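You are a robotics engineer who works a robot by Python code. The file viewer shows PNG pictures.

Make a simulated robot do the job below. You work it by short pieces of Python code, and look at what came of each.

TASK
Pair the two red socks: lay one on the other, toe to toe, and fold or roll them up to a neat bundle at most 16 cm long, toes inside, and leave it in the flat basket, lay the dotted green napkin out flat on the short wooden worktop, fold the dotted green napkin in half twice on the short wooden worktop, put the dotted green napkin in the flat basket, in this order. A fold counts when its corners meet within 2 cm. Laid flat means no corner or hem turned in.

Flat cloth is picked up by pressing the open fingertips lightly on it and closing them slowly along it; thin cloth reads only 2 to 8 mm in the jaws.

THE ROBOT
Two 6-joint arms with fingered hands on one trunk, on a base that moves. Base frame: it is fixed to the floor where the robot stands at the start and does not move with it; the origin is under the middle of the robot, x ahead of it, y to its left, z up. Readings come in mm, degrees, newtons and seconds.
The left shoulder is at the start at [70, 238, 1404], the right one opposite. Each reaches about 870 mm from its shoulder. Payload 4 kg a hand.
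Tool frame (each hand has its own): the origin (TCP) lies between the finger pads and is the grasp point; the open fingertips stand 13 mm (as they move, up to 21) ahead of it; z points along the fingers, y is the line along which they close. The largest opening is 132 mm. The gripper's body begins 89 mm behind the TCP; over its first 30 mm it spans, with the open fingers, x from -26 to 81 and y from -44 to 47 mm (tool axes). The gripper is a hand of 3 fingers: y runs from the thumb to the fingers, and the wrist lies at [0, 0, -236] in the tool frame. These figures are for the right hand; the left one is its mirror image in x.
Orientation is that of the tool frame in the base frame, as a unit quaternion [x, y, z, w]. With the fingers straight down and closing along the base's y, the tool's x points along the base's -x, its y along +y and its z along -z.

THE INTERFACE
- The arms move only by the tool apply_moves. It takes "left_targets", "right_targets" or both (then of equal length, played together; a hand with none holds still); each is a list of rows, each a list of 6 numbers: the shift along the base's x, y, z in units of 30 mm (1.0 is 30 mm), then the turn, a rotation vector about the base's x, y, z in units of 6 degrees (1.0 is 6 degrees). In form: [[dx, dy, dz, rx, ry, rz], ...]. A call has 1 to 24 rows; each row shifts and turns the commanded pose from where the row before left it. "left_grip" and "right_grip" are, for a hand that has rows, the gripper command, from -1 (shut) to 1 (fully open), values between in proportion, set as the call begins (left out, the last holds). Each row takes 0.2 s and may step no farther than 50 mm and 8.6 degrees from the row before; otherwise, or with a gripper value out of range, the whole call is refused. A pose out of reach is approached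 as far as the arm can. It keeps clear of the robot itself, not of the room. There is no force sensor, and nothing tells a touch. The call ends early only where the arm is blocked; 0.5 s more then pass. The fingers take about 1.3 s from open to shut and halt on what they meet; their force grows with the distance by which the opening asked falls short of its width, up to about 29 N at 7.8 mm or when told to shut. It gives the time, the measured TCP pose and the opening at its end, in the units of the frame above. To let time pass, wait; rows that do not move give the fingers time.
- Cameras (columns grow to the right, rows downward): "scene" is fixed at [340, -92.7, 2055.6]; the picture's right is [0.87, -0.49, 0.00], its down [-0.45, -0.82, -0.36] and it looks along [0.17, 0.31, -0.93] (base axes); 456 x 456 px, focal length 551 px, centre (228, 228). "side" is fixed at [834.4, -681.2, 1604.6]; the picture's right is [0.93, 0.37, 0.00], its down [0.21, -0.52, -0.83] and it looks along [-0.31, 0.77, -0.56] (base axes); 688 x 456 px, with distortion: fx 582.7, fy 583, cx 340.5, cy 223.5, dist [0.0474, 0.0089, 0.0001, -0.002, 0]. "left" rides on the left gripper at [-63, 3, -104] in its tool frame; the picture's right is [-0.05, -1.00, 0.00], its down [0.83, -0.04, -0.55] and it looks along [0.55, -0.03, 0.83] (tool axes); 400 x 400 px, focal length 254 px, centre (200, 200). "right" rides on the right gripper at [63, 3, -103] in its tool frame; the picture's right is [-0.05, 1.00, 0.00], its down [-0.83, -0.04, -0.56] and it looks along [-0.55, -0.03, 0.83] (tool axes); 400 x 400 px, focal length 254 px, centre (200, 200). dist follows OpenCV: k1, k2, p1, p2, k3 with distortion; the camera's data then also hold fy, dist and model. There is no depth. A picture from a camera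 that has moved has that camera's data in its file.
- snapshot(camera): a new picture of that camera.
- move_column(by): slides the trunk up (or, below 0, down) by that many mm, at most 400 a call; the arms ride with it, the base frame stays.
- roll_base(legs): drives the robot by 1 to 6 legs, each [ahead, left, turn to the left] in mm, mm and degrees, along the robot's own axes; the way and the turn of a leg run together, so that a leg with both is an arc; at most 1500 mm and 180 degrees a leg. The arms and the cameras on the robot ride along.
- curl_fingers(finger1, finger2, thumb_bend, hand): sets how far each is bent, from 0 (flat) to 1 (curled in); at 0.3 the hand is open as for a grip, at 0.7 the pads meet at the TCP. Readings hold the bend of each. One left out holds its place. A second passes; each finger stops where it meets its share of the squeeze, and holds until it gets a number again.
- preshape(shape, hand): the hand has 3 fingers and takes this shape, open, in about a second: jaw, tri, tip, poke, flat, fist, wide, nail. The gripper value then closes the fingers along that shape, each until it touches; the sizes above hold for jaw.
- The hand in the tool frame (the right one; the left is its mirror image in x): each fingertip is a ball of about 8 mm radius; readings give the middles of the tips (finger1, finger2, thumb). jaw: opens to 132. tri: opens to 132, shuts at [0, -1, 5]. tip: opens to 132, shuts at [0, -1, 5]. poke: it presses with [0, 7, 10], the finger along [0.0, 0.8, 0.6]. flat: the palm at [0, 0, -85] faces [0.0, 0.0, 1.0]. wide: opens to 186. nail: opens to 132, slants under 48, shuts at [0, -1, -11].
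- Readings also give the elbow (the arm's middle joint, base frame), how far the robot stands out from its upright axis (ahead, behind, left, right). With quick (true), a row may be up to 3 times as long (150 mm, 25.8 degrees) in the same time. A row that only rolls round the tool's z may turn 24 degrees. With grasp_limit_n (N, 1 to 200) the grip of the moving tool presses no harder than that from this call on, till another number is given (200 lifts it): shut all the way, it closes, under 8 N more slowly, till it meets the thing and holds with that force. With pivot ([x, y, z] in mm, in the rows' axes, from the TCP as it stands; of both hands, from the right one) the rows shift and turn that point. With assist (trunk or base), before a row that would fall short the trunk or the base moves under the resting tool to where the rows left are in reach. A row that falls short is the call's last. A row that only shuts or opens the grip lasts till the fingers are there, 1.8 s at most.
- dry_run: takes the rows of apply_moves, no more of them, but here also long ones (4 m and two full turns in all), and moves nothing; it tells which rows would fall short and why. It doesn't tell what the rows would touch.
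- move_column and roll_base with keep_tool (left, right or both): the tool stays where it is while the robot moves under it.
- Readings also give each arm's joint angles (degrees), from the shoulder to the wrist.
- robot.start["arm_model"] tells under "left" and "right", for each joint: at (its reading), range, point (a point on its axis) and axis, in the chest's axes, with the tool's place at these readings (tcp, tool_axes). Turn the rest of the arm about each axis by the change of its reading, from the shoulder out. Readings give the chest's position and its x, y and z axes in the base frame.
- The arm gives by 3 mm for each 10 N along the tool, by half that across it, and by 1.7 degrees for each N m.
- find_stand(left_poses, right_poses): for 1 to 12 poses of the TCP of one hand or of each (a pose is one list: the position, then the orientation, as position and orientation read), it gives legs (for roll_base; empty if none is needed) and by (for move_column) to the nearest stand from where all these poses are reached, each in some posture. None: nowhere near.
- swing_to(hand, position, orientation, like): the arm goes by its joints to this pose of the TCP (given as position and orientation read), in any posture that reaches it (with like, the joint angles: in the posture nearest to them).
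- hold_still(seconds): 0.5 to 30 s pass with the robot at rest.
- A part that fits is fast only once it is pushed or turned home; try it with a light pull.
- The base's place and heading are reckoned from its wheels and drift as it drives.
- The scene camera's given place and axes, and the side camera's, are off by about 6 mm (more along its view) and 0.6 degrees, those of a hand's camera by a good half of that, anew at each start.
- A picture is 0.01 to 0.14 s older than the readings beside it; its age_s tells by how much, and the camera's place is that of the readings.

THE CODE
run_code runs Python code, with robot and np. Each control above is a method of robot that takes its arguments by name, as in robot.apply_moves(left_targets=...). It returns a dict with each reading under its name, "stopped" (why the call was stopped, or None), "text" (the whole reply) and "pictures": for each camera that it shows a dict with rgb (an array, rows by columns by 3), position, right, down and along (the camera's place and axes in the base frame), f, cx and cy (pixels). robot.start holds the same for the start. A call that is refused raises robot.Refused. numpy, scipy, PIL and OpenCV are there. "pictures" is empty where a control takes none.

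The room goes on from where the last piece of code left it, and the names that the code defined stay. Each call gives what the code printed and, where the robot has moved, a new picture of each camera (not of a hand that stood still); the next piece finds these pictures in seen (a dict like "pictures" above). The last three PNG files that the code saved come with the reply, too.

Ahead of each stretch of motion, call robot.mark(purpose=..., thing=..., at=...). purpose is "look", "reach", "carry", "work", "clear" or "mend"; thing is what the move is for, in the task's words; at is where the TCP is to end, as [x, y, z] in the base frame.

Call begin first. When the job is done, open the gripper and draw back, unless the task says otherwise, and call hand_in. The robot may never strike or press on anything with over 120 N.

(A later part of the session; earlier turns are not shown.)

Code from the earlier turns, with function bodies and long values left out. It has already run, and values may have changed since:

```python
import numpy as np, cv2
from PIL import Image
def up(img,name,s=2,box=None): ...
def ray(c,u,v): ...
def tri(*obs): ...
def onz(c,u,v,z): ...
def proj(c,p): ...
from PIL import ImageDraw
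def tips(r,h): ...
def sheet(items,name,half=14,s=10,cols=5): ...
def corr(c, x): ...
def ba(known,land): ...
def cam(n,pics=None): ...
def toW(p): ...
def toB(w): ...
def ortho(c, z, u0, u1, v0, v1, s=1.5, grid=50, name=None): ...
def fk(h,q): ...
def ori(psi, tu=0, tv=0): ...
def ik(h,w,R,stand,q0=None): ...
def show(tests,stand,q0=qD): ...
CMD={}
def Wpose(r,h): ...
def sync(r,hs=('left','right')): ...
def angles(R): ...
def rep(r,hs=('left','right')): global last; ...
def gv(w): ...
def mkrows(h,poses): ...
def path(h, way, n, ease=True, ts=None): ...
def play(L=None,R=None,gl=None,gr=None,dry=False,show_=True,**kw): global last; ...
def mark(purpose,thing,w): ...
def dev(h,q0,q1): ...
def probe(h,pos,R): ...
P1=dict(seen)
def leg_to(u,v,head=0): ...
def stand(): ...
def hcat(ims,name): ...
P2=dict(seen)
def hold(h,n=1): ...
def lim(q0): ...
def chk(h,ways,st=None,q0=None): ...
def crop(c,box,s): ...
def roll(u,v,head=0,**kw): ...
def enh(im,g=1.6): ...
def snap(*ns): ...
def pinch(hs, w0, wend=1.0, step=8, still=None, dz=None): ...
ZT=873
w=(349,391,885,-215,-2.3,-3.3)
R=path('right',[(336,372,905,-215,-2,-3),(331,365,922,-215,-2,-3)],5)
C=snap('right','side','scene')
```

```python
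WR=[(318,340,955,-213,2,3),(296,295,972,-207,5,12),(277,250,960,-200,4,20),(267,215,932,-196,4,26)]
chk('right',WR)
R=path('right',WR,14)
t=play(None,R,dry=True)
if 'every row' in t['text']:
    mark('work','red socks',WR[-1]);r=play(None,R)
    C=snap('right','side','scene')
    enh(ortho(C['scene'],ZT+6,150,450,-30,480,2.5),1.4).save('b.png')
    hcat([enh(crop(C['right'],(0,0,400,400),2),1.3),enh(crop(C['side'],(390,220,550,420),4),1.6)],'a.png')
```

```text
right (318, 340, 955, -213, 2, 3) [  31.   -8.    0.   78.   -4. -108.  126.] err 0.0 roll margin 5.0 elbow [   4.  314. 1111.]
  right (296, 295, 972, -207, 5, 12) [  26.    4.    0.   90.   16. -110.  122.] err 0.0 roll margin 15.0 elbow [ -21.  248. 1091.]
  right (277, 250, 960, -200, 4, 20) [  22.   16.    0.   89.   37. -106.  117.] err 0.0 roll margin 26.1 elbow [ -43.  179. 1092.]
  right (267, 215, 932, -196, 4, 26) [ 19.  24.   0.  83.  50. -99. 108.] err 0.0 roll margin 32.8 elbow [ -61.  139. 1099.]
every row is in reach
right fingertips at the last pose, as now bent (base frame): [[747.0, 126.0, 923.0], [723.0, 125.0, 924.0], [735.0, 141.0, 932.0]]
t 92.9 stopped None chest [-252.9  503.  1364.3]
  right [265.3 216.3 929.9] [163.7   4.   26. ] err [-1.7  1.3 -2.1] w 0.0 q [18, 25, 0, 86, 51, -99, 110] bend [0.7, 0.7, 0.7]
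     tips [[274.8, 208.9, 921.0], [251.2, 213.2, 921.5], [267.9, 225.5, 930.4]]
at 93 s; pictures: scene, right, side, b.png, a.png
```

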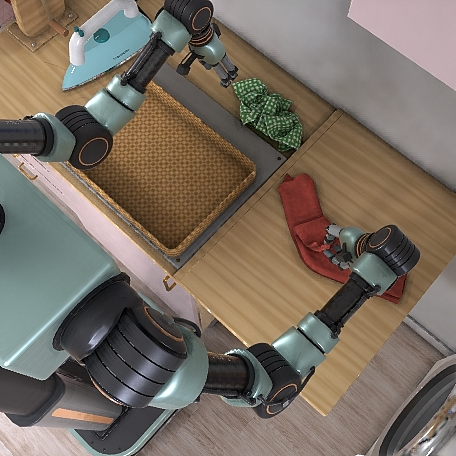

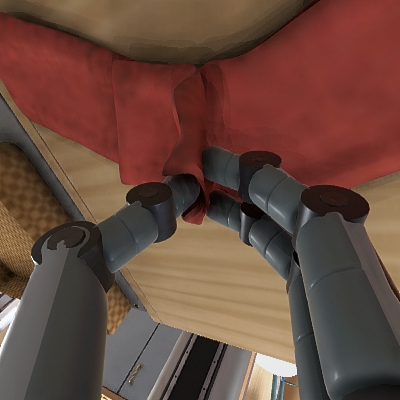

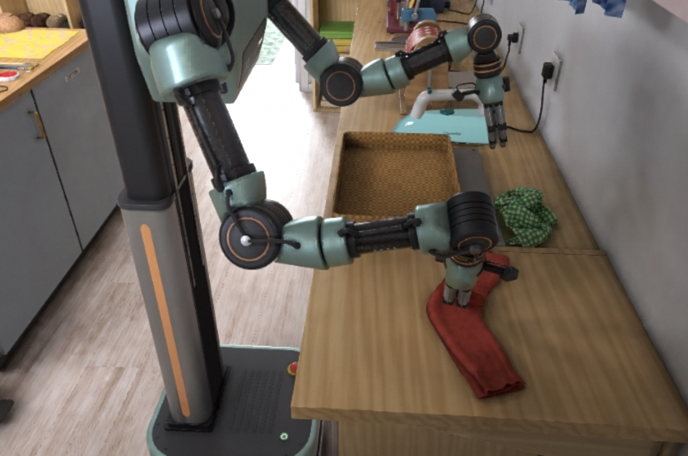

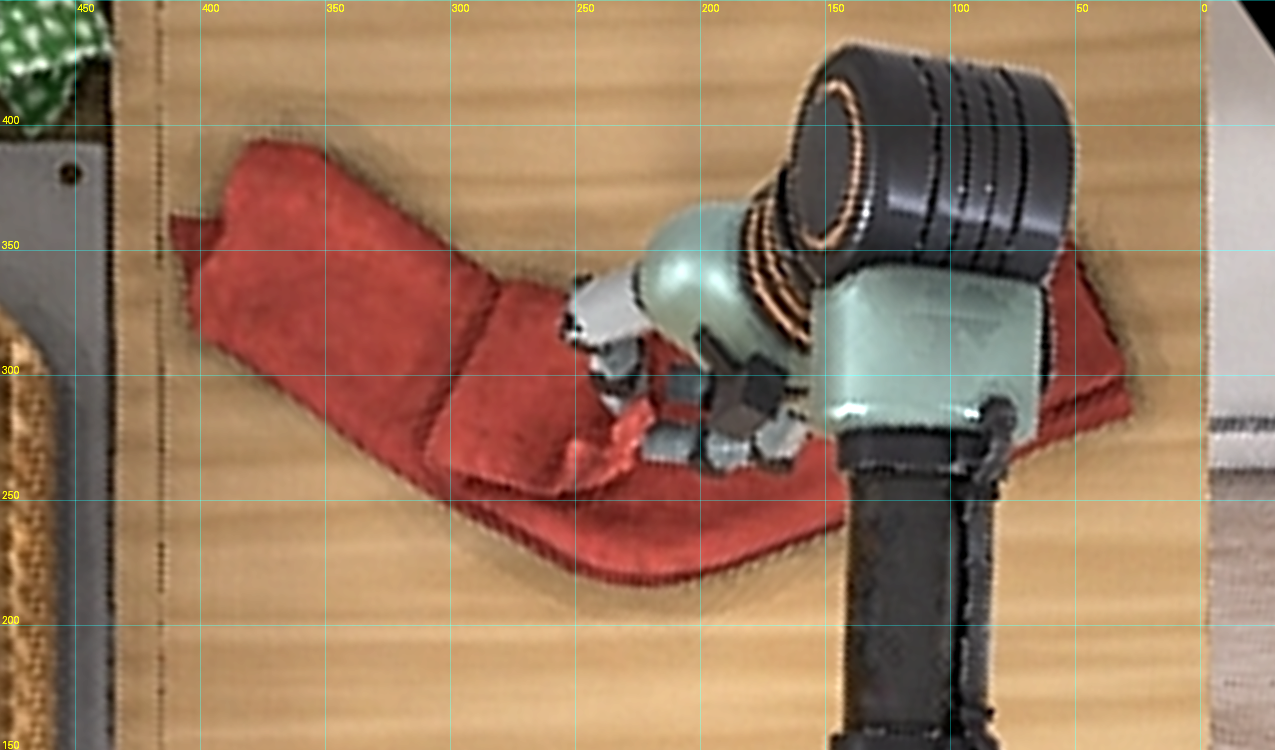

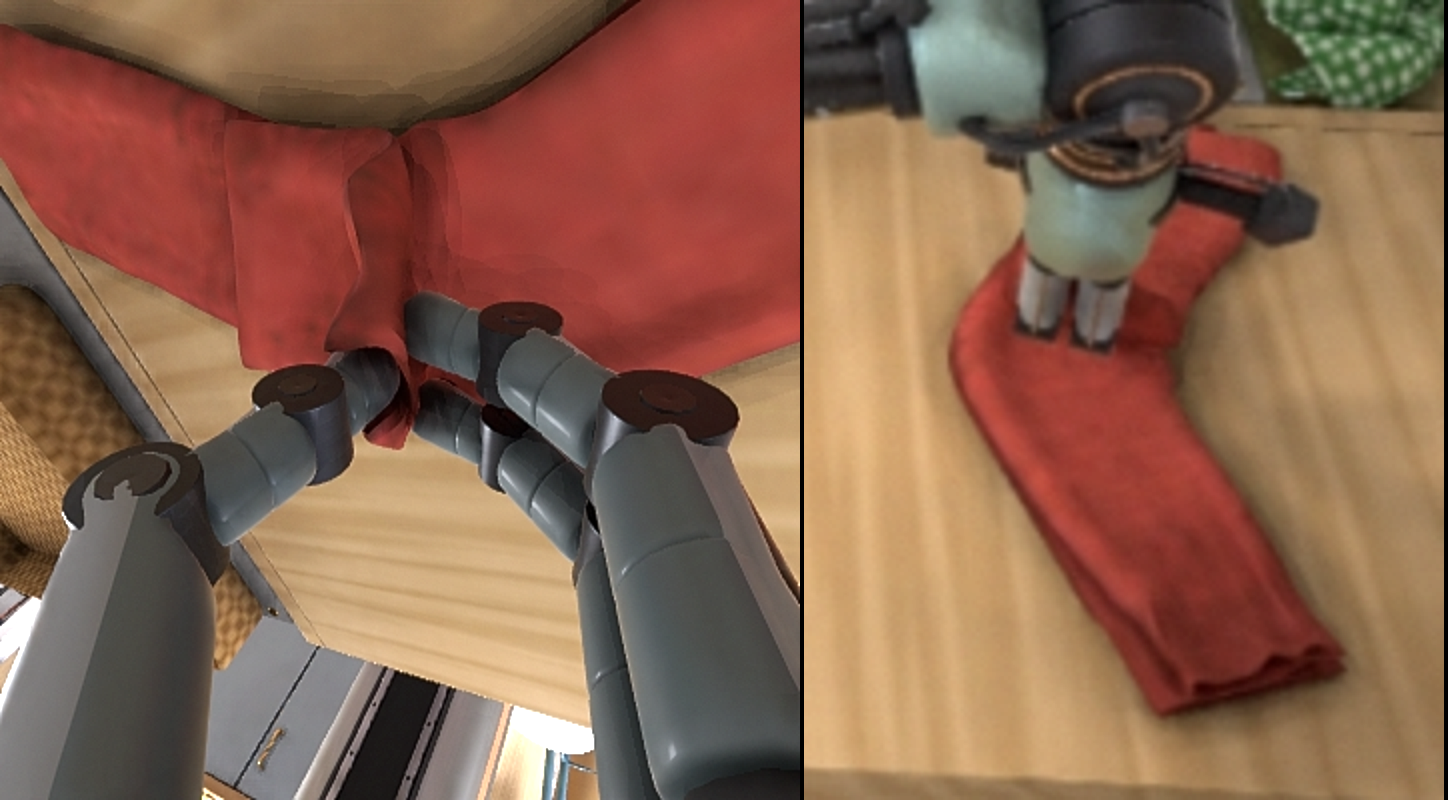

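```python
from scipy.spatial import ConvexHull
from scipy.spatial.distance import pdist
from scipy.optimize import minimize
c=cam('scene',P2);im=np.array(ortho(cam('scene',P1),ZT+3,150,430,-30,480,1,grid=0))
poly=np.array([(395,391),(388,365),(386,343),(350,293),(313,238),(309,222),(309,185),(325,145),(343,92),(360,43),(284,14),(262,70),(232,140),(214,190),(211,212),(218,243),(250,300),(316,393),(338,402),(356,417),(362,400),(372,392)],float)
from matplotlib.path import Path as MP
G=np.array([(u,v) for u in np.arange(200,400,4) for v in np.arange(0,425,4)],float);G=np.r_[G[MP(poly).contains_points(G)],poly]
CL=np.array([(373,402),(268,252),(261,230),(260,200),(266,178),(322,29)],float);SL=np.r_[0,np.cumsum(np.linalg.norm(np.diff(CL,axis=0),axis=1))];print(SL)
def at(s): return np.array([np.interp(s,SL,CL[:,0]),np.interp(s,SL,CL[:,1])])
def foldsim(ss,angs,cons):
    X=G.copy();done=np.zeros(len(G),bool)
    for s,a,k in zip(ss,angs,cons):
        p=at(s);n=np.array([np.sin(np.radians(a)),np.cos(np.radians(a))])  # toward the toe
        m=done|(((G-p)@n>0)&(np.linalg.norm(G-p,axis=1)<260));d=(X[m]-p)@n
        X[m]+=np.outer(-d-np.maximum(np.abs(d)-k,0)*np.sign(d),n);done=m
    return X
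def meas(X):
    H=X[ConvexHull(X).vertices];r=cv2.minAreaRect(H.astype(np.float32))[1];return pdist(H).max(),max(r),min(r)
for ss,angs,cons in [((128,265),(22,-10),(8,20)),((100,215,330),(35,7,-21),(8,15,28)),((85,185,300),(35,22,-10),(8,15,28)),((92,200,312),(35,15,-15),(8,15,28))]:
    n=len(ss);print(ss,angs,np.round(meas(foldsim(ss,angs,cons))))
    s=minimize(lambda x:meas(foldsim(x[:n],x[n:],cons))[0],np.r_[ss,angs],method='Nelder-Mead',options={'maxfev':600})
    print('  opt',s.x,np.round(meas(foldsim(s.x[:n],s.x[n:],cons))),[at(a) for a in s.x[:n]])
```

```text
Traceback (most recent call last):
  File "code44", line 7, in <module>
    from matplotlib.path import Path as MP
ModuleNotFoundError: No module named 'matplotlib'
at 93 s; pictures: none, as the robot has not moved
```

```python
G=np.array([(u,v) for u in np.arange(200,400,5) for v in np.arange(0,425,5)],float);pc=poly.astype(np.float32)
G=np.r_[G[[cv2.pointPolygonTest(pc,(float(a),float(b)),False)>=0 for a,b in G]],poly]
CL=np.array([(373,402),(268,252),(261,230),(260,200),(266,178),(322,29)],float);SL=np.r_[0,np.cumsum(np.linalg.norm(np.diff(CL,axis=0),axis=1))];print(SL)
def at(s): return np.array([np.interp(s,SL,CL[:,0]),np.interp(s,SL,CL[:,1])])
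def foldsim(ss,angs,cons):
    X=G.copy();done=np.zeros(len(G),bool)
    for s,a,k in zip(ss,angs,cons):
        p=at(s);n=np.array([np.sin(np.radians(a)),np.cos(np.radians(a))])  # toward the toe
        m=done|((G-p)@n>0);d=(X[m]-p)@n
        X[m]+=np.outer(np.where(d>0,-d-np.maximum(d-k,0),0),n);done=m
    return X
def meas(X):
    H=X[ConvexHull(X).vertices];r=cv2.minAreaRect(H.astype(np.float32))[1];return pdist(H).max(),max(r),min(r)
for ss,angs,cons in [((128,265),(22,-10),(8,20)),((100,215,330),(35,7,-21),(8,15,28)),((85,185,300),(35,22,-10),(8,15,28)),((92,200,312),(35,15,-15),(8,15,28))]:
    n=len(ss);print(ss,angs,np.round(meas(foldsim(ss,angs,cons))))
    s=minimize(lambda x:meas(foldsim(x[:n],x[n:],cons))[0],np.r_[ss,angs],method='Nelder-Mead',options={'maxfev':600})
    print('  opt',s.x,np.round(meas(foldsim(s.x[:n],s.x[n:],cons))),[at(a) for a in s.x[:n]])
```

```text
[  0.  183.1 206.2 236.2 259.  418.2]
(128, 265) (22, -10) [184. 170. 124.]
  opt [218.1 321.4   7.4 -11.6] [135. 114. 111.] [array([260.6, 218.1]), array([288. , 119.6])]
(100, 215, 330) (35, 7, -21) [132. 106.  97.]
  opt [104.3 223.9 327.6  35.8   6.6 -20.2] [124.  96.  93.] [array([313.2, 316.6]), array([260.4, 212.3]), array([290.1, 113.8])]
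(85, 185, 300) (35, 22, -10) [156. 127. 108.]
  opt [111.9 185.7 317.9  23.   22.6 -20.2] [131. 123. 121.] [array([308.8, 310.3]), array([267.2, 249.5]), array([286.7, 122.9])]
(92, 200, 312) (35, 15, -15) [143. 112. 100.]
  opt [104.5 213.4 320.1  42.5   7.6 -18.1] [131. 101. 100.] [array([313.1, 316.4]), array([260.8, 222.8]), array([287.5, 120.8])]
at 93 s; pictures: none, as the robot has not moved
```

```python
for s1 in (115,122,128):
    s=minimize(lambda x:meas(foldsim(np.r_[s1,x[:2]],x[2:],(8,15,28)))[0],[235,340,28,0,-20],method='Nelder-Mead',options={'maxfev':800})
    print(s1,s.x,np.round(meas(foldsim(np.r_[s1,s.x[:2]],s.x[2:],(8,15,28)))),[at(a) for a in np.r_[s1,s.x[:2]]])
for ss,angs in [((122,240,345),(25,-3,-20)),((122,230,335),(25,4,-20)),((122,250,355),(25,-8,-20))]: print(ss,angs,np.round(meas(foldsim(ss,angs,(8,15,28)))))
```

```text
115 [265.5 350.3  33.9   0.  -28.9] [115. 111.  79.] [array([307.1, 307.8]), array([268.3, 171.9]), array([298.1,  92.6])]
122 [265.5 350.3  33.2   0.  -28.9] [115. 111.  79.] [array([303. , 302.1]), array([268.3, 171.9]), array([298.1,  92.6])]
128 [265.5 350.3  29.4   0.  -28.9] [115. 111.  79.] [array([299.6, 297.1]), array([268.3, 171.9]), array([298.1,  92.6])]
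(122, 240, 345) (25, -3, -20) [143. 113.  90.]
(122, 230, 335) (25, 4, -20) [134. 109.  97.]
(122, 250, 355) (25, -8, -20) [152. 128.  87.]
at 93 s; pictures: none, as the robot has not moved
```

```python
mark('work','red socks',(270,224,903))
R=path('right',[(270,224,903,-196,4,22)],4)
r=play(None,R,show_=False)
mark('clear','red socks',(290,250,965))
r=play(None,hold('right',2),gr=24,show_=False)
R=path('right',[(272,212,935,-198,4,20),(300,285,975,-206,4,8),(345,385,958,-215,0,1)],14)
t=play(None,R,dry=True)
if 'every row' in t['text']:
    mark('reach','red socks',(345,385,958));r=play(None,R,gr=40)
    C=snap('right','side','scene')
    enh(ortho(C['scene'],ZT+6,150,450,-30,480,2.5),1.4).save('b.png')
    hcat([enh(ortho(C['right'],ZT+4,200,430,230,460,3),1.4),enh(crop(C['side'],(390,220,550,420),4),1.6)],'a.png')
```

```text
every row is in reach
right fingertips at the last pose, as now bent (base frame): [[763.0, 294.0, 952.0], [740.0, 301.0, 952.0], [764.0, 337.0, 954.0]]
t 99.0 stopped None chest [-253.8  504.3 1364.8]
  right [344.3 386.8 954.1] [145.    0.2   1.2] err [-0.7  1.8 -3.9] w 39.3 q [38, -14, 0, 67, -10, -105, 131] bend [0.58, 0.58, 0.58]
     tips [[338.1, 357.6, 948.3], [318.9, 371.1, 948.1], [361.0, 411.0, 950.0]]
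at 99 s; pictures: scene, right, side, b.png, a.png
```

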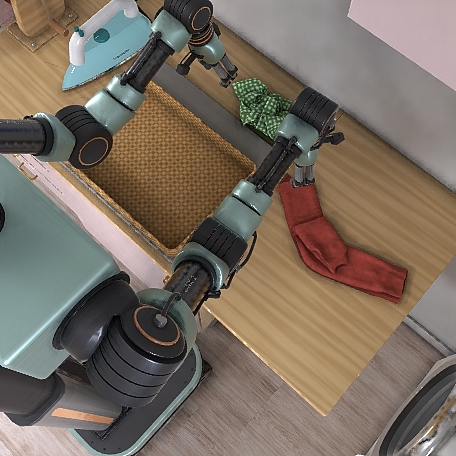

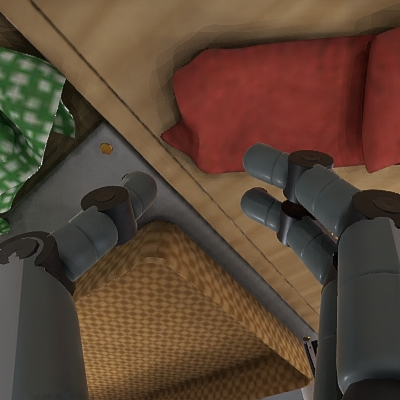

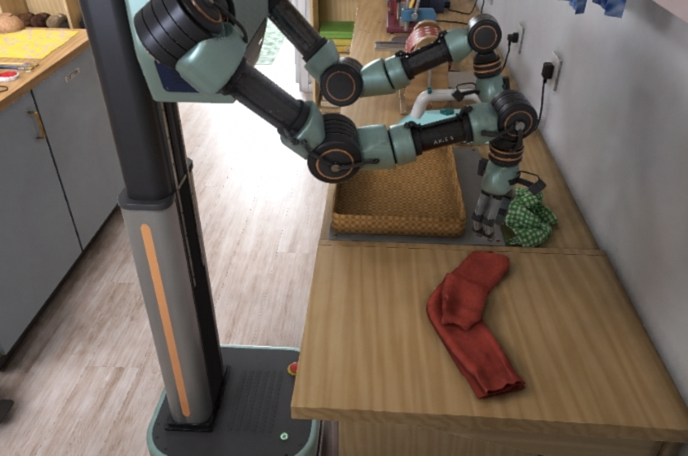

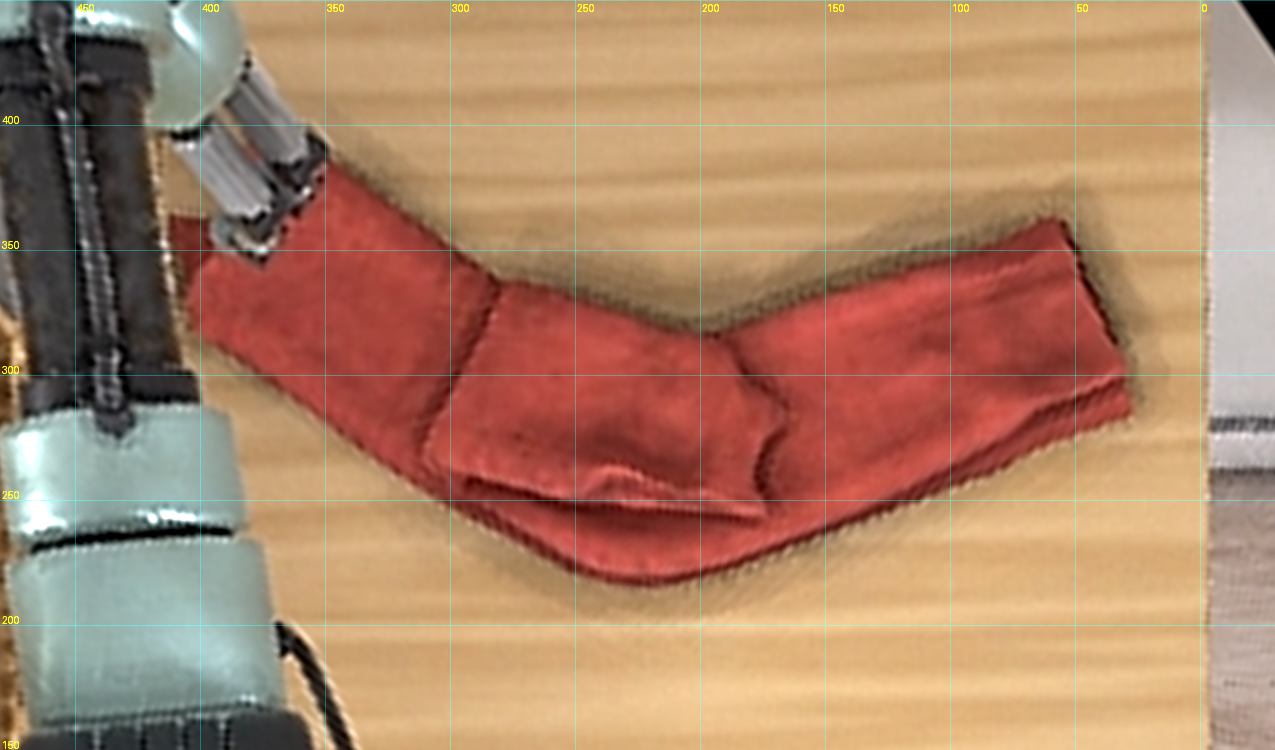

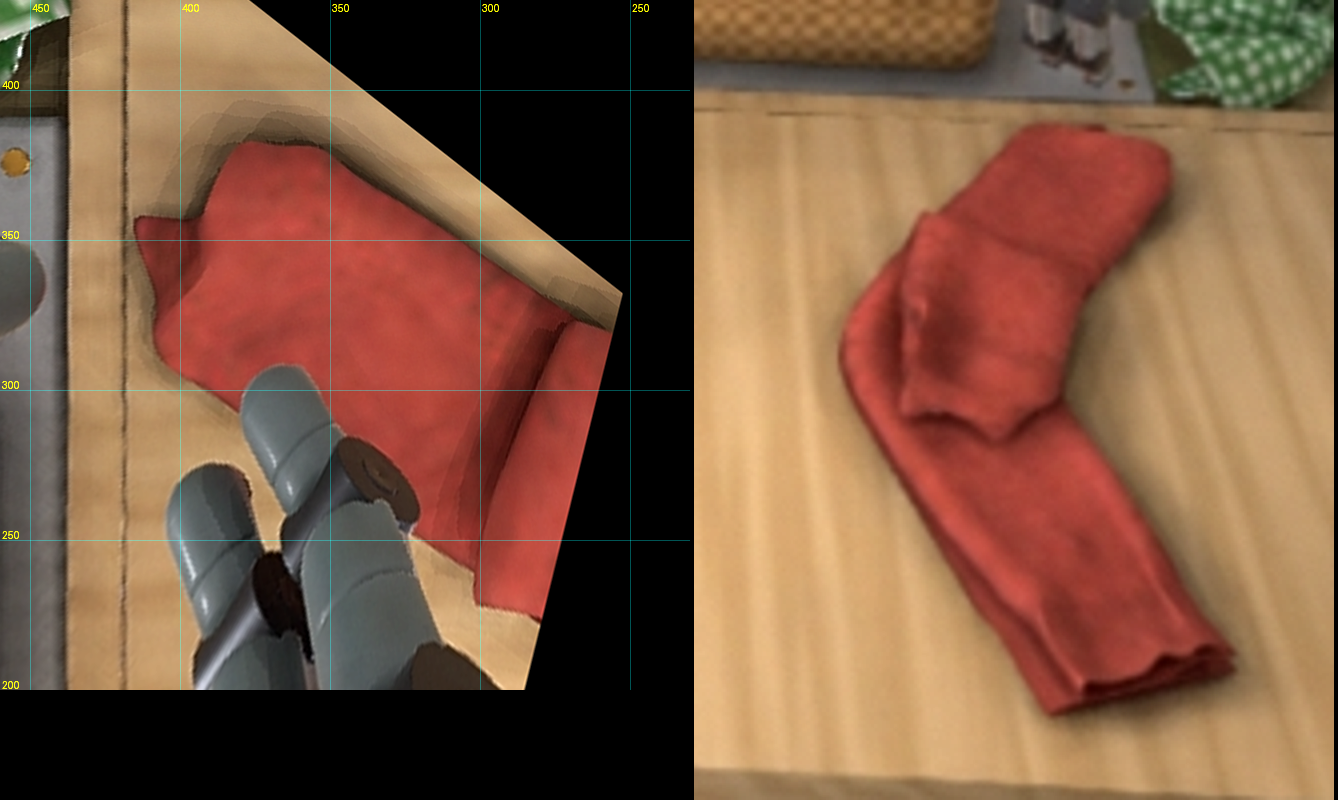

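```python
w=(357,375,884.5,-211,-1.2,-2)
mark('reach','red socks',w)
R=path('right',[(356,377,912,-212,-1,-1.5),w],7)
r=play(None,R,gr=38)
C=snap('right');a=enh(crop(C['right'],(80,60,320,300),3),1.4)
r=pinch(['right'],38,11.0,9,still={'right':1})
p,Rr=CMD['right'];y=Rr.apply([0,1,0]);y[2]=0
r=play(None,[(p+3*y,Rr)]*2,gr=0,grasp_limit_n=14)
C=snap('right');hcat([a,enh(crop(C['right'],(80,60,320,300),3),1.4)],'a.png')
```

```text
t 100.9 stopped None chest [-254.5  504.5 1365.5]
  right [355.  375.5 888.4] [149.   -1.1  -1.9] err [-2.   0.5  3.9] w 37.7 q [42, -12, 0, 48, -10, -92, 129] bend [0.58, 0.59, 0.59]
     tips [[350.9, 346.3, 884.6], [330.8, 358.4, 884.3], [369.2, 399.0, 883.5]]
29.0 [(13.4, 886.6)]
20.0 [(18.7, 887.2)]
11.0 [(14.9, 884.0)]
t 103.8 stopped None chest [-251.5  503.1 1364.2]
  right [349.7 364.7 884. ] [148.8  -1.5  -1.9] err [-0.4  1.3 -0.5] w 14.9 q [39, -11, 0, 53, -10, -94, 128] bend [0.71, 0.71, 0.68]
     tips [[355.5, 351.0, 883.5], [335.1, 363.3, 881.8], [353.0, 369.1, 884.2]]
t 104.6 stopped None chest [-251.7  503.7 1364.3]
  right [346.8 362.4 886.3] [148.8  -1.3  -1.8] err [-1.7  1.5  1.8] w 8.5 q [38, -11, 0, 54, -10, -94, 128] bend [0.71, 0.7, 0.69]
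     tips [[352.7, 349.0, 884.0], [331.7, 360.4, 883.8], [349.6, 367.6, 884.8]]
at 105 s; pictures: scene, right, side, a.png
```

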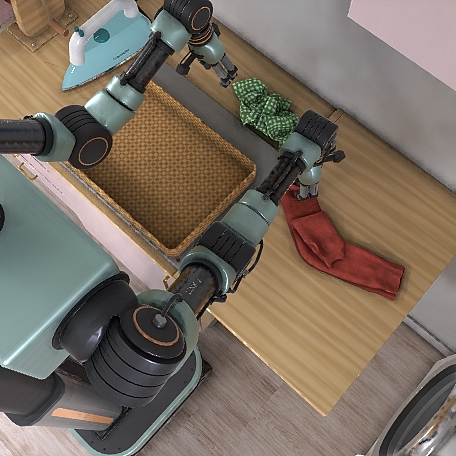

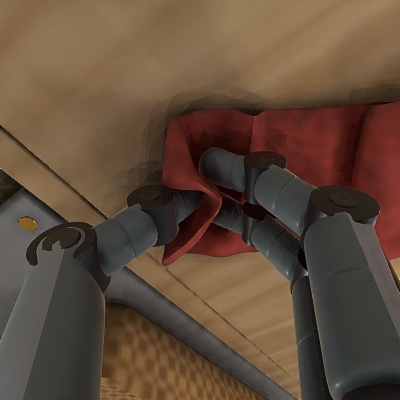

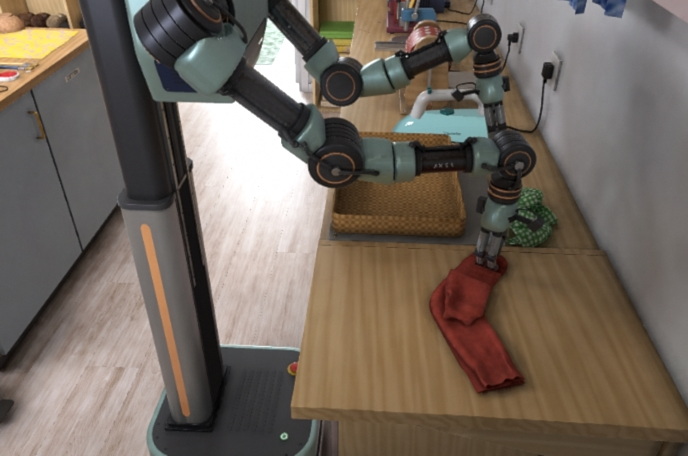

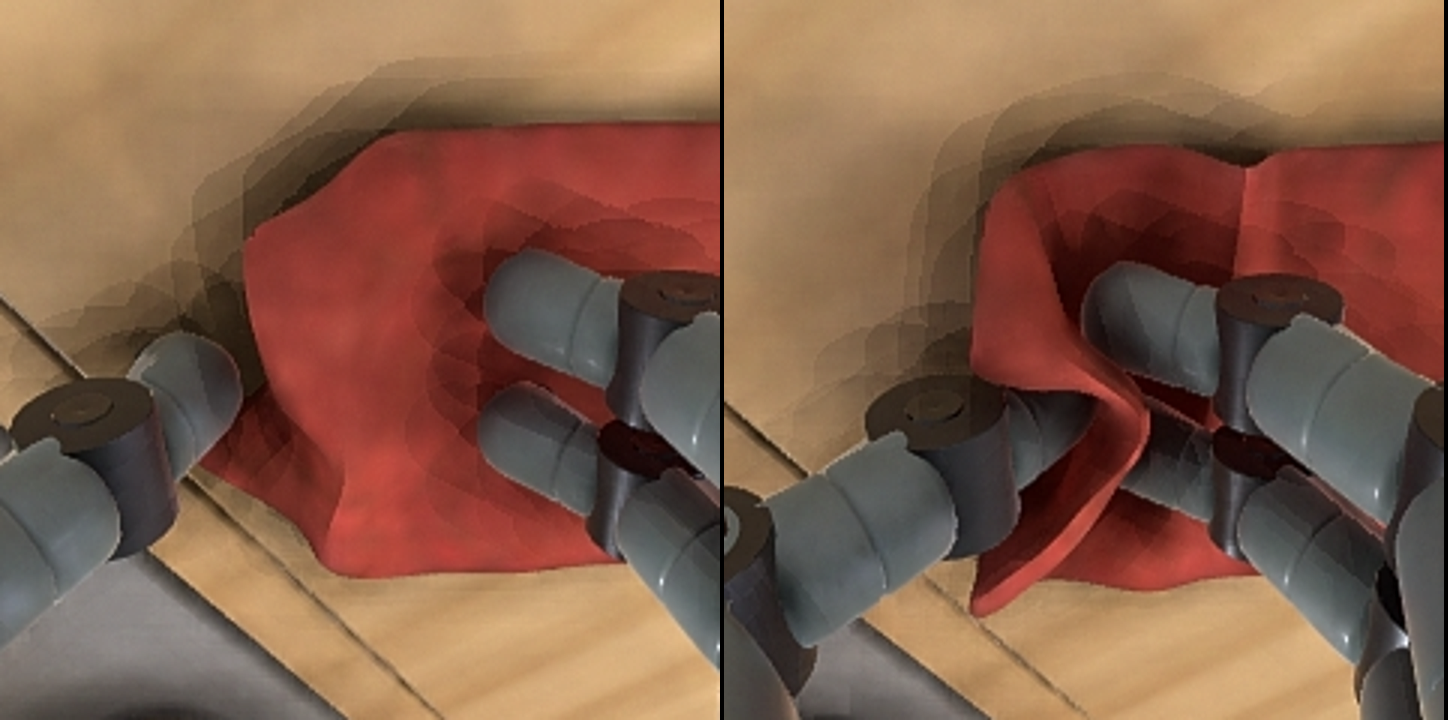

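```python
im0=enh(ortho(cam('scene'),ZT+8,150,450,-30,480,2.5),1.4)
WR=[(338,350,925,-211,0,0),(318,320,955,-208,4,8),(297,283,950,-202,4,16),(286,252,925,-197,4,23)]
chk('right',WR)
R=path('right',WR,14)
t=play(None,R,dry=True)
if 'every row' in t['text']:
    mark('work','red socks',WR[-1]);r=play(None,R)
    C=snap('right','side','scene')
    im=Image.new('RGB',(1275,1500));im.paste(im0,(0,0));im.paste(enh(ortho(C['scene'],ZT+8,150,450,-30,480,2.5),1.4),(0,750));im.save('b.png')
    hcat([enh(crop(C['right'],(0,0,400,400),2),1.3),enh(crop(C['side'],(390,220,550,420),4),1.6)],'a.png')
```

```text
right (338, 350, 925, -211, 0, 0) [  36.  -10.    0.   65.   -8. -101.  125.] err 0.0 roll margin 4.6 elbow [  24.  323. 1128.]
  right (318, 320, 955, -208, 4, 8) [  30.   -3.    0.   82.    6. -107.  121.] err 0.0 roll margin 10.1 elbow [  -3.  284. 1101.]
  right (297, 283, 950, -202, 4, 16) [  25.    8.    0.   86.   24. -106.  117.] err 0.0 roll margin 18.9 elbow [ -24.  225. 1091.]
  right (286, 252, 925, -197, 4, 23) [  22.   16.    0.   82.   39. -100.  110.] err 0.0 roll margin 25.9 elbow [ -42.  180. 1091.]
every row is in reach
right fingertips at the last pose, as now bent (base frame): [[754.0, 166.0, 918.0], [730.0, 165.0, 919.0], [742.0, 178.0, 926.0]]
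t 108.3 stopped None chest [-251.7  502.9 1365.3]
  right [283.2 251.9 924.1] [162.8   4.2  22.9] err [-2.8 -0.1 -0.9] w 5.3 q [21, 17, 0, 84, 40, -100, 111] bend [0.7, 0.7, 0.69]
     tips [[292.7, 243.1, 916.2], [269.6, 249.8, 917.2], [285.1, 258.9, 924.8]]
at 108 s; pictures: scene, right, side, b.png, a.png
```

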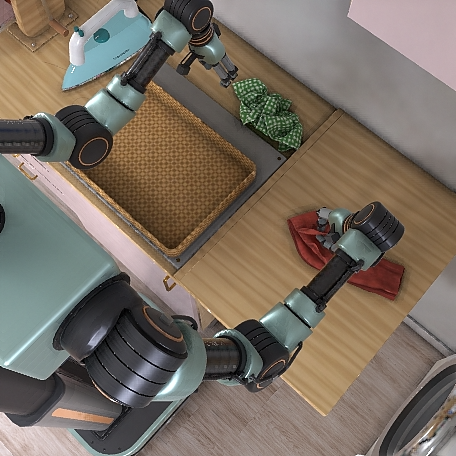

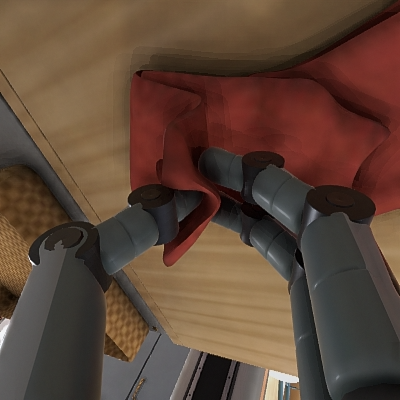

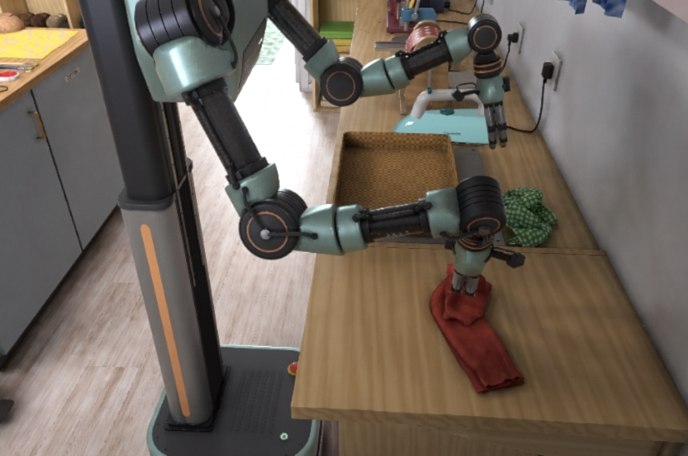

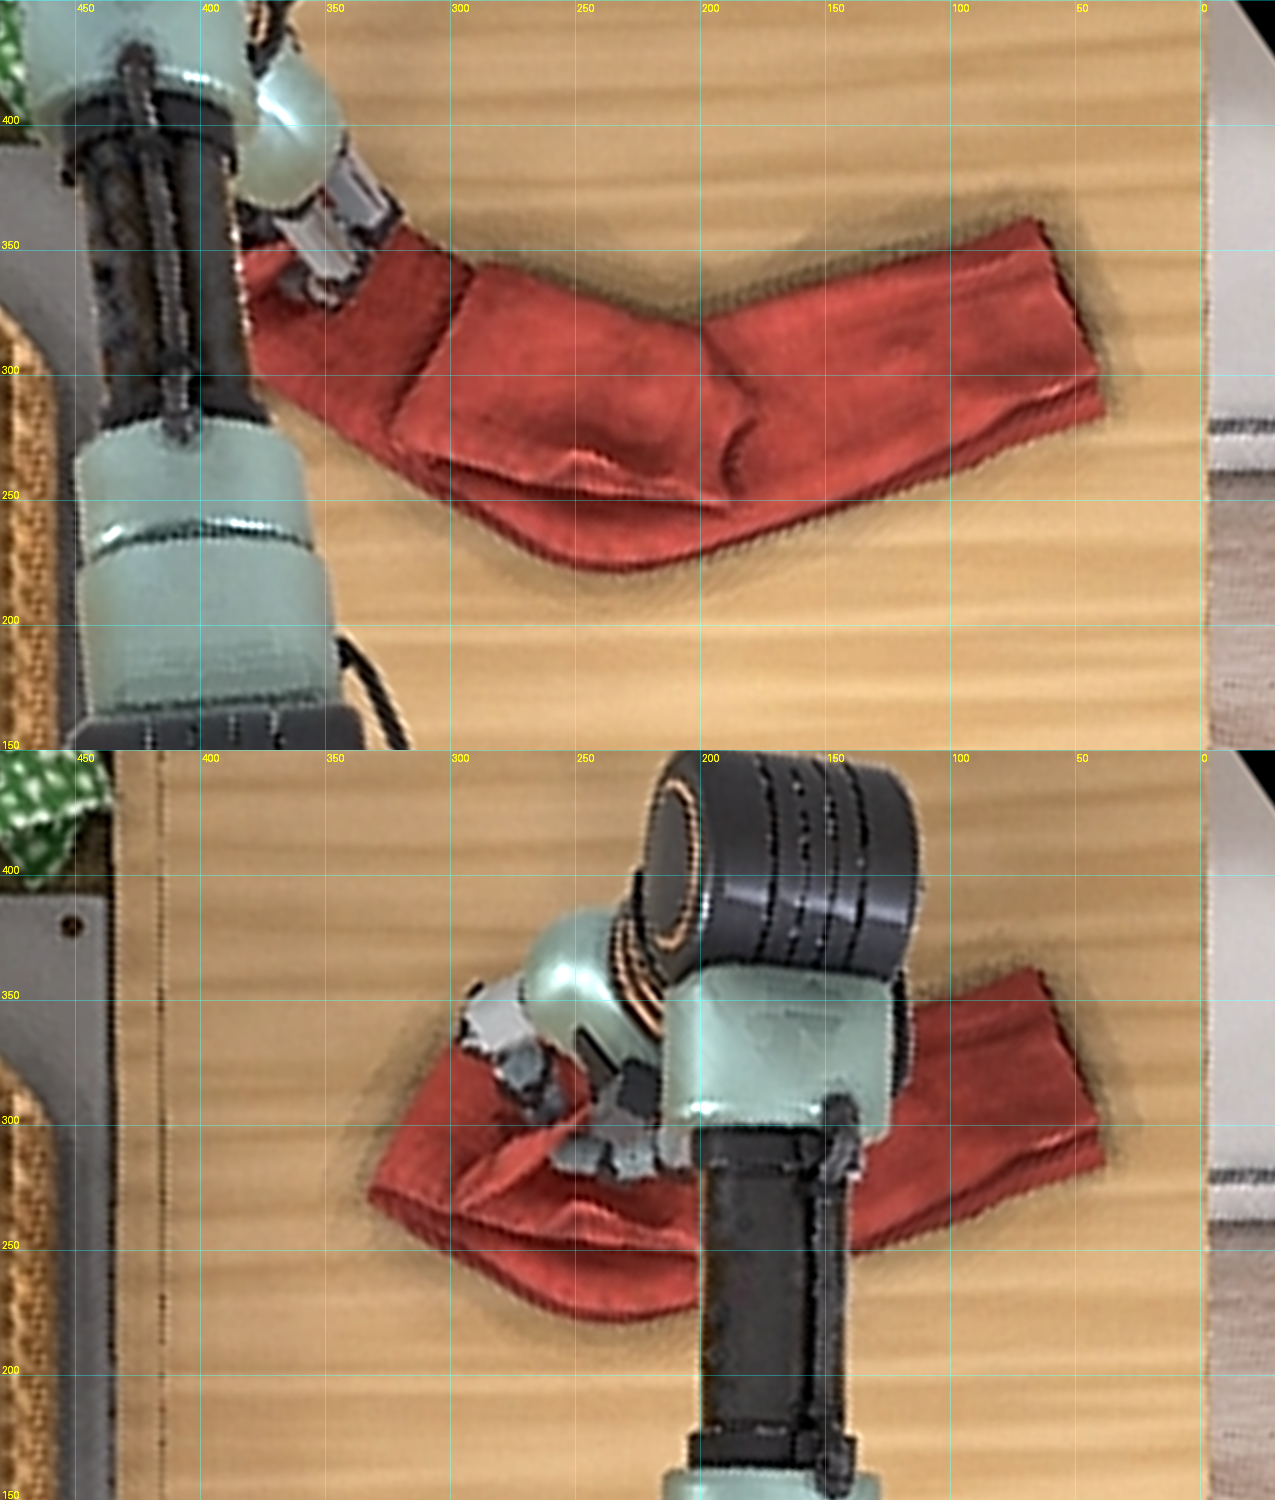

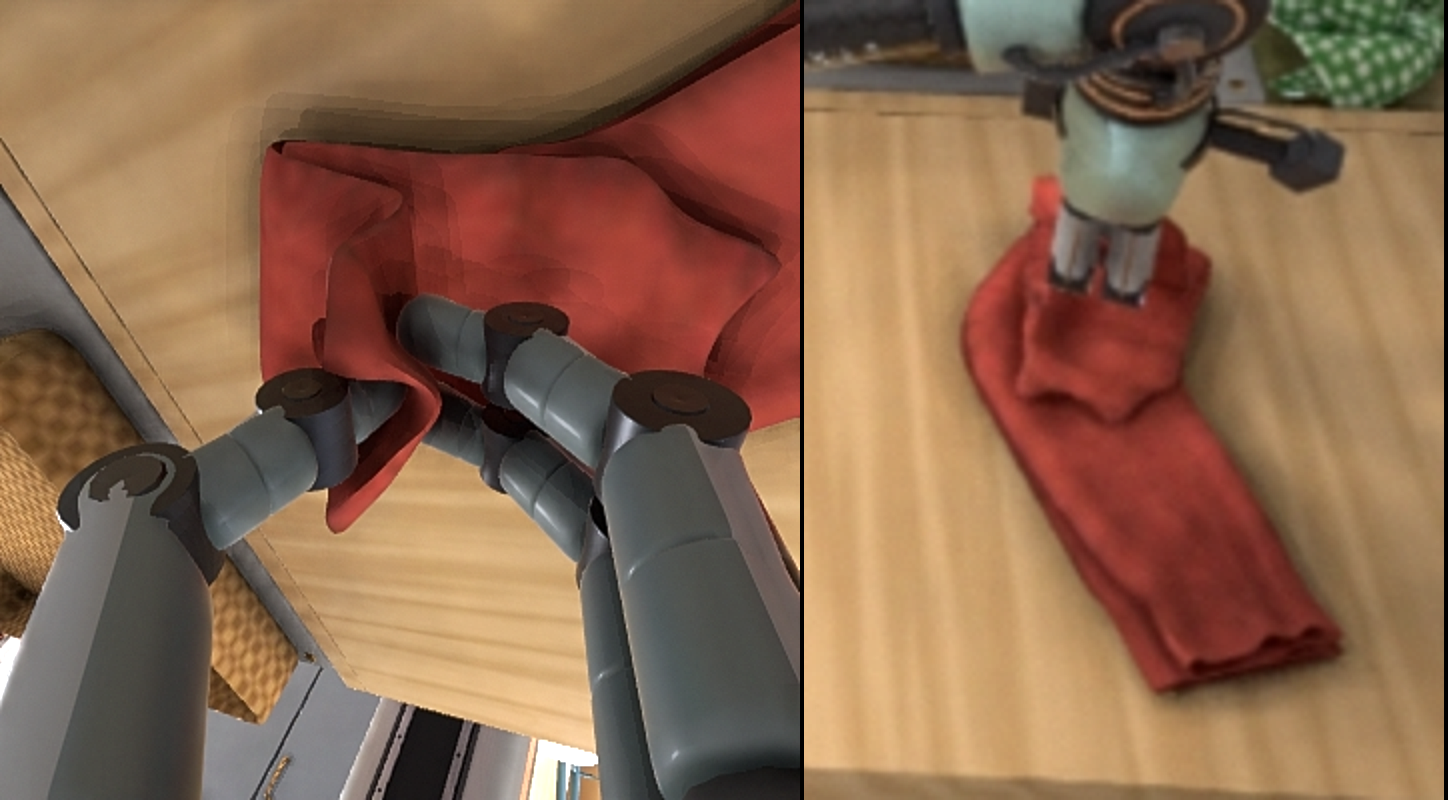

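```python
mark('work','red socks',(283,240,912))
R=path('right',[(283,240,912,-197,4,23)],4)
r=play(None,R,show_=False)
mark('clear','red socks',(283,215,945))
r=play(None,hold('right',2),gr=24,show_=False,grasp_limit_n=200)
R=path('right',[(280,215,925,-197,4,22),(284,215,965,-199,5,16),(302,300,975,-206,4,5)],14)
t=play(None,R,dry=True)
if 'every row' in t['text']:
    r=play(None,R,gr=50)
    C=snap('right','side','scene')
    enh(ortho(C['scene'],ZT+12,150,450,-30,480,2.5),1.4).save('b.png')
    hcat([enh(ortho(C['right'],ZT+15,170,400,150,380,3),1.4),enh(crop(C['side'],(390,220,550,420),4),1.6)],'a.png')
```

```text
every row is in reach
right fingertips at the last pose, as now bent (base frame): [[752.0, 202.0, 968.0], [728.0, 205.0, 966.0], [746.0, 244.0, 973.0]]
t 114.6 stopped None chest [-252.1  503.6 1363.8]
  right [299.3 299.6 974.6] [153.9   4.    5.1] err [-2.7 -0.4 -0.4] w 49.6 q [27, -1, 0, 90, 4, -113, 119] bend [0.55, 0.55, 0.55]
     tips [[296.6, 265.2, 965.1], [274.8, 275.7, 964.6], [315.2, 330.8, 974.0]]
at 115 s; pictures: scene, right, side, b.png, a.png
```

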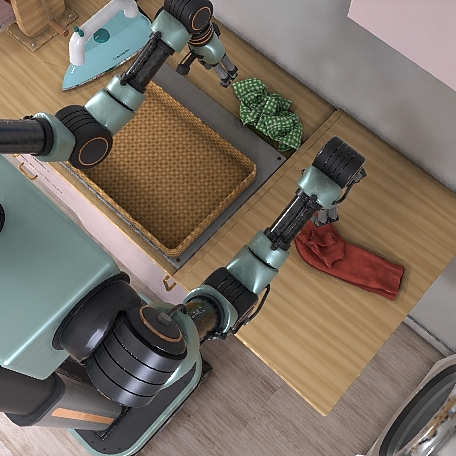

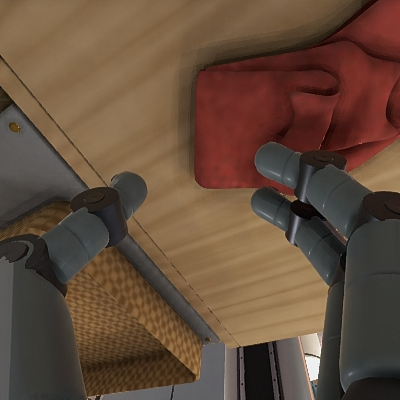

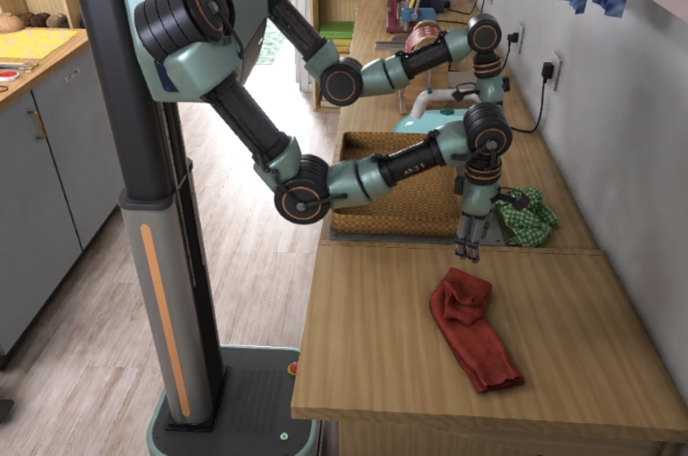

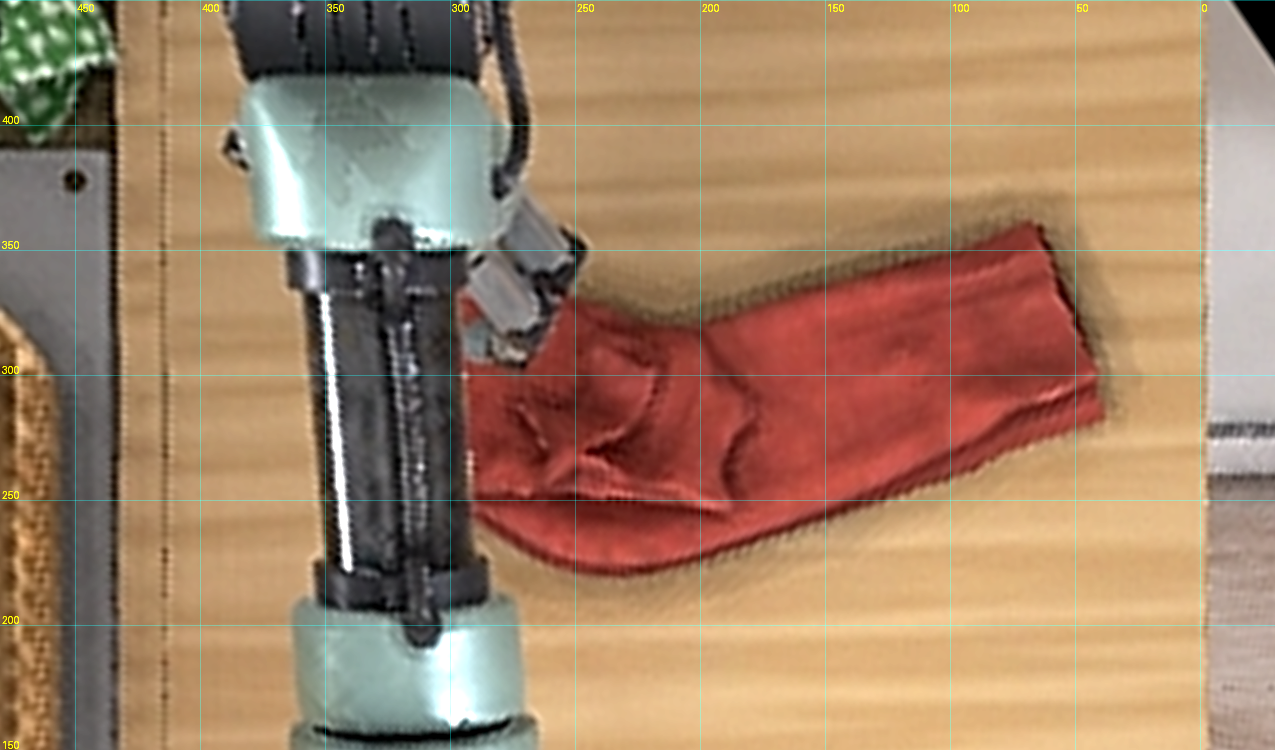

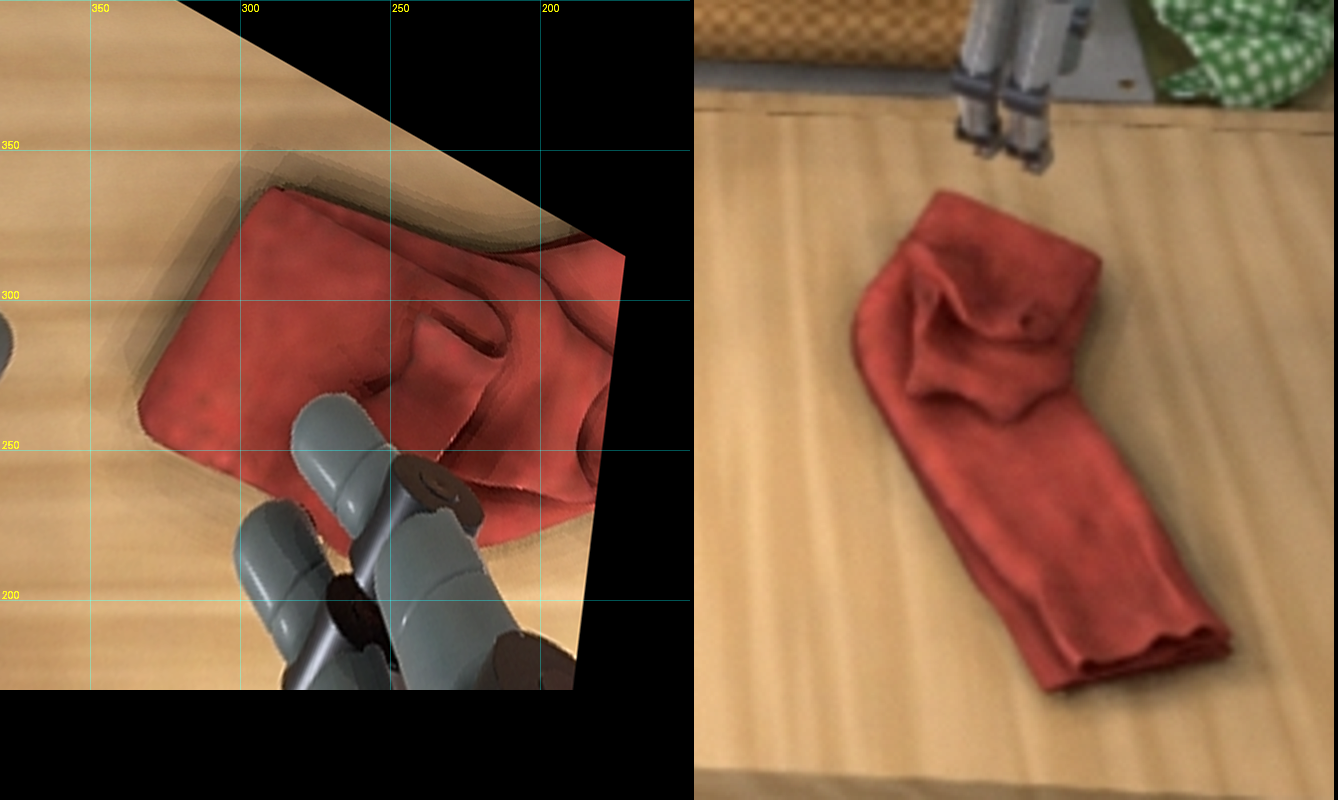

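```python
def gridcrop(c,box,s,g=1.4,step=10):
    im=enh(crop(c,box,s),g);d=ImageDraw.Draw(im,'RGBA')
    for x in range((box[0]//step+1)*step,box[2],step):
        X=(x-box[0]+.5)*s;d.line((X,0,X,8),fill=(255,255,0));d.text((X+2,8),str(x),fill=(255,255,0))
    for y in range((box[1]//step+1)*step,box[3],step):
        Y=(y-box[1]+.5)*s;d.line((0,Y,8,Y),fill=(255,255,0));d.text((10,Y-5),str(y),fill=(255,255,0))
    return im
def px(box,s,X,Y): return box[0]+X/s-.5,box[1]+Y/s-.5
gridcrop(C['right'],(180,20,400,220),4.5,1.6,20).save('a.png')
hcat([gridcrop(C['scene'],(285,205,365,290),10,1.6),gridcrop(C['side'],(422,255,502,340),10,1.9)],'b.png')
```

```text
at 115 s; pictures: a.png, b.png
```

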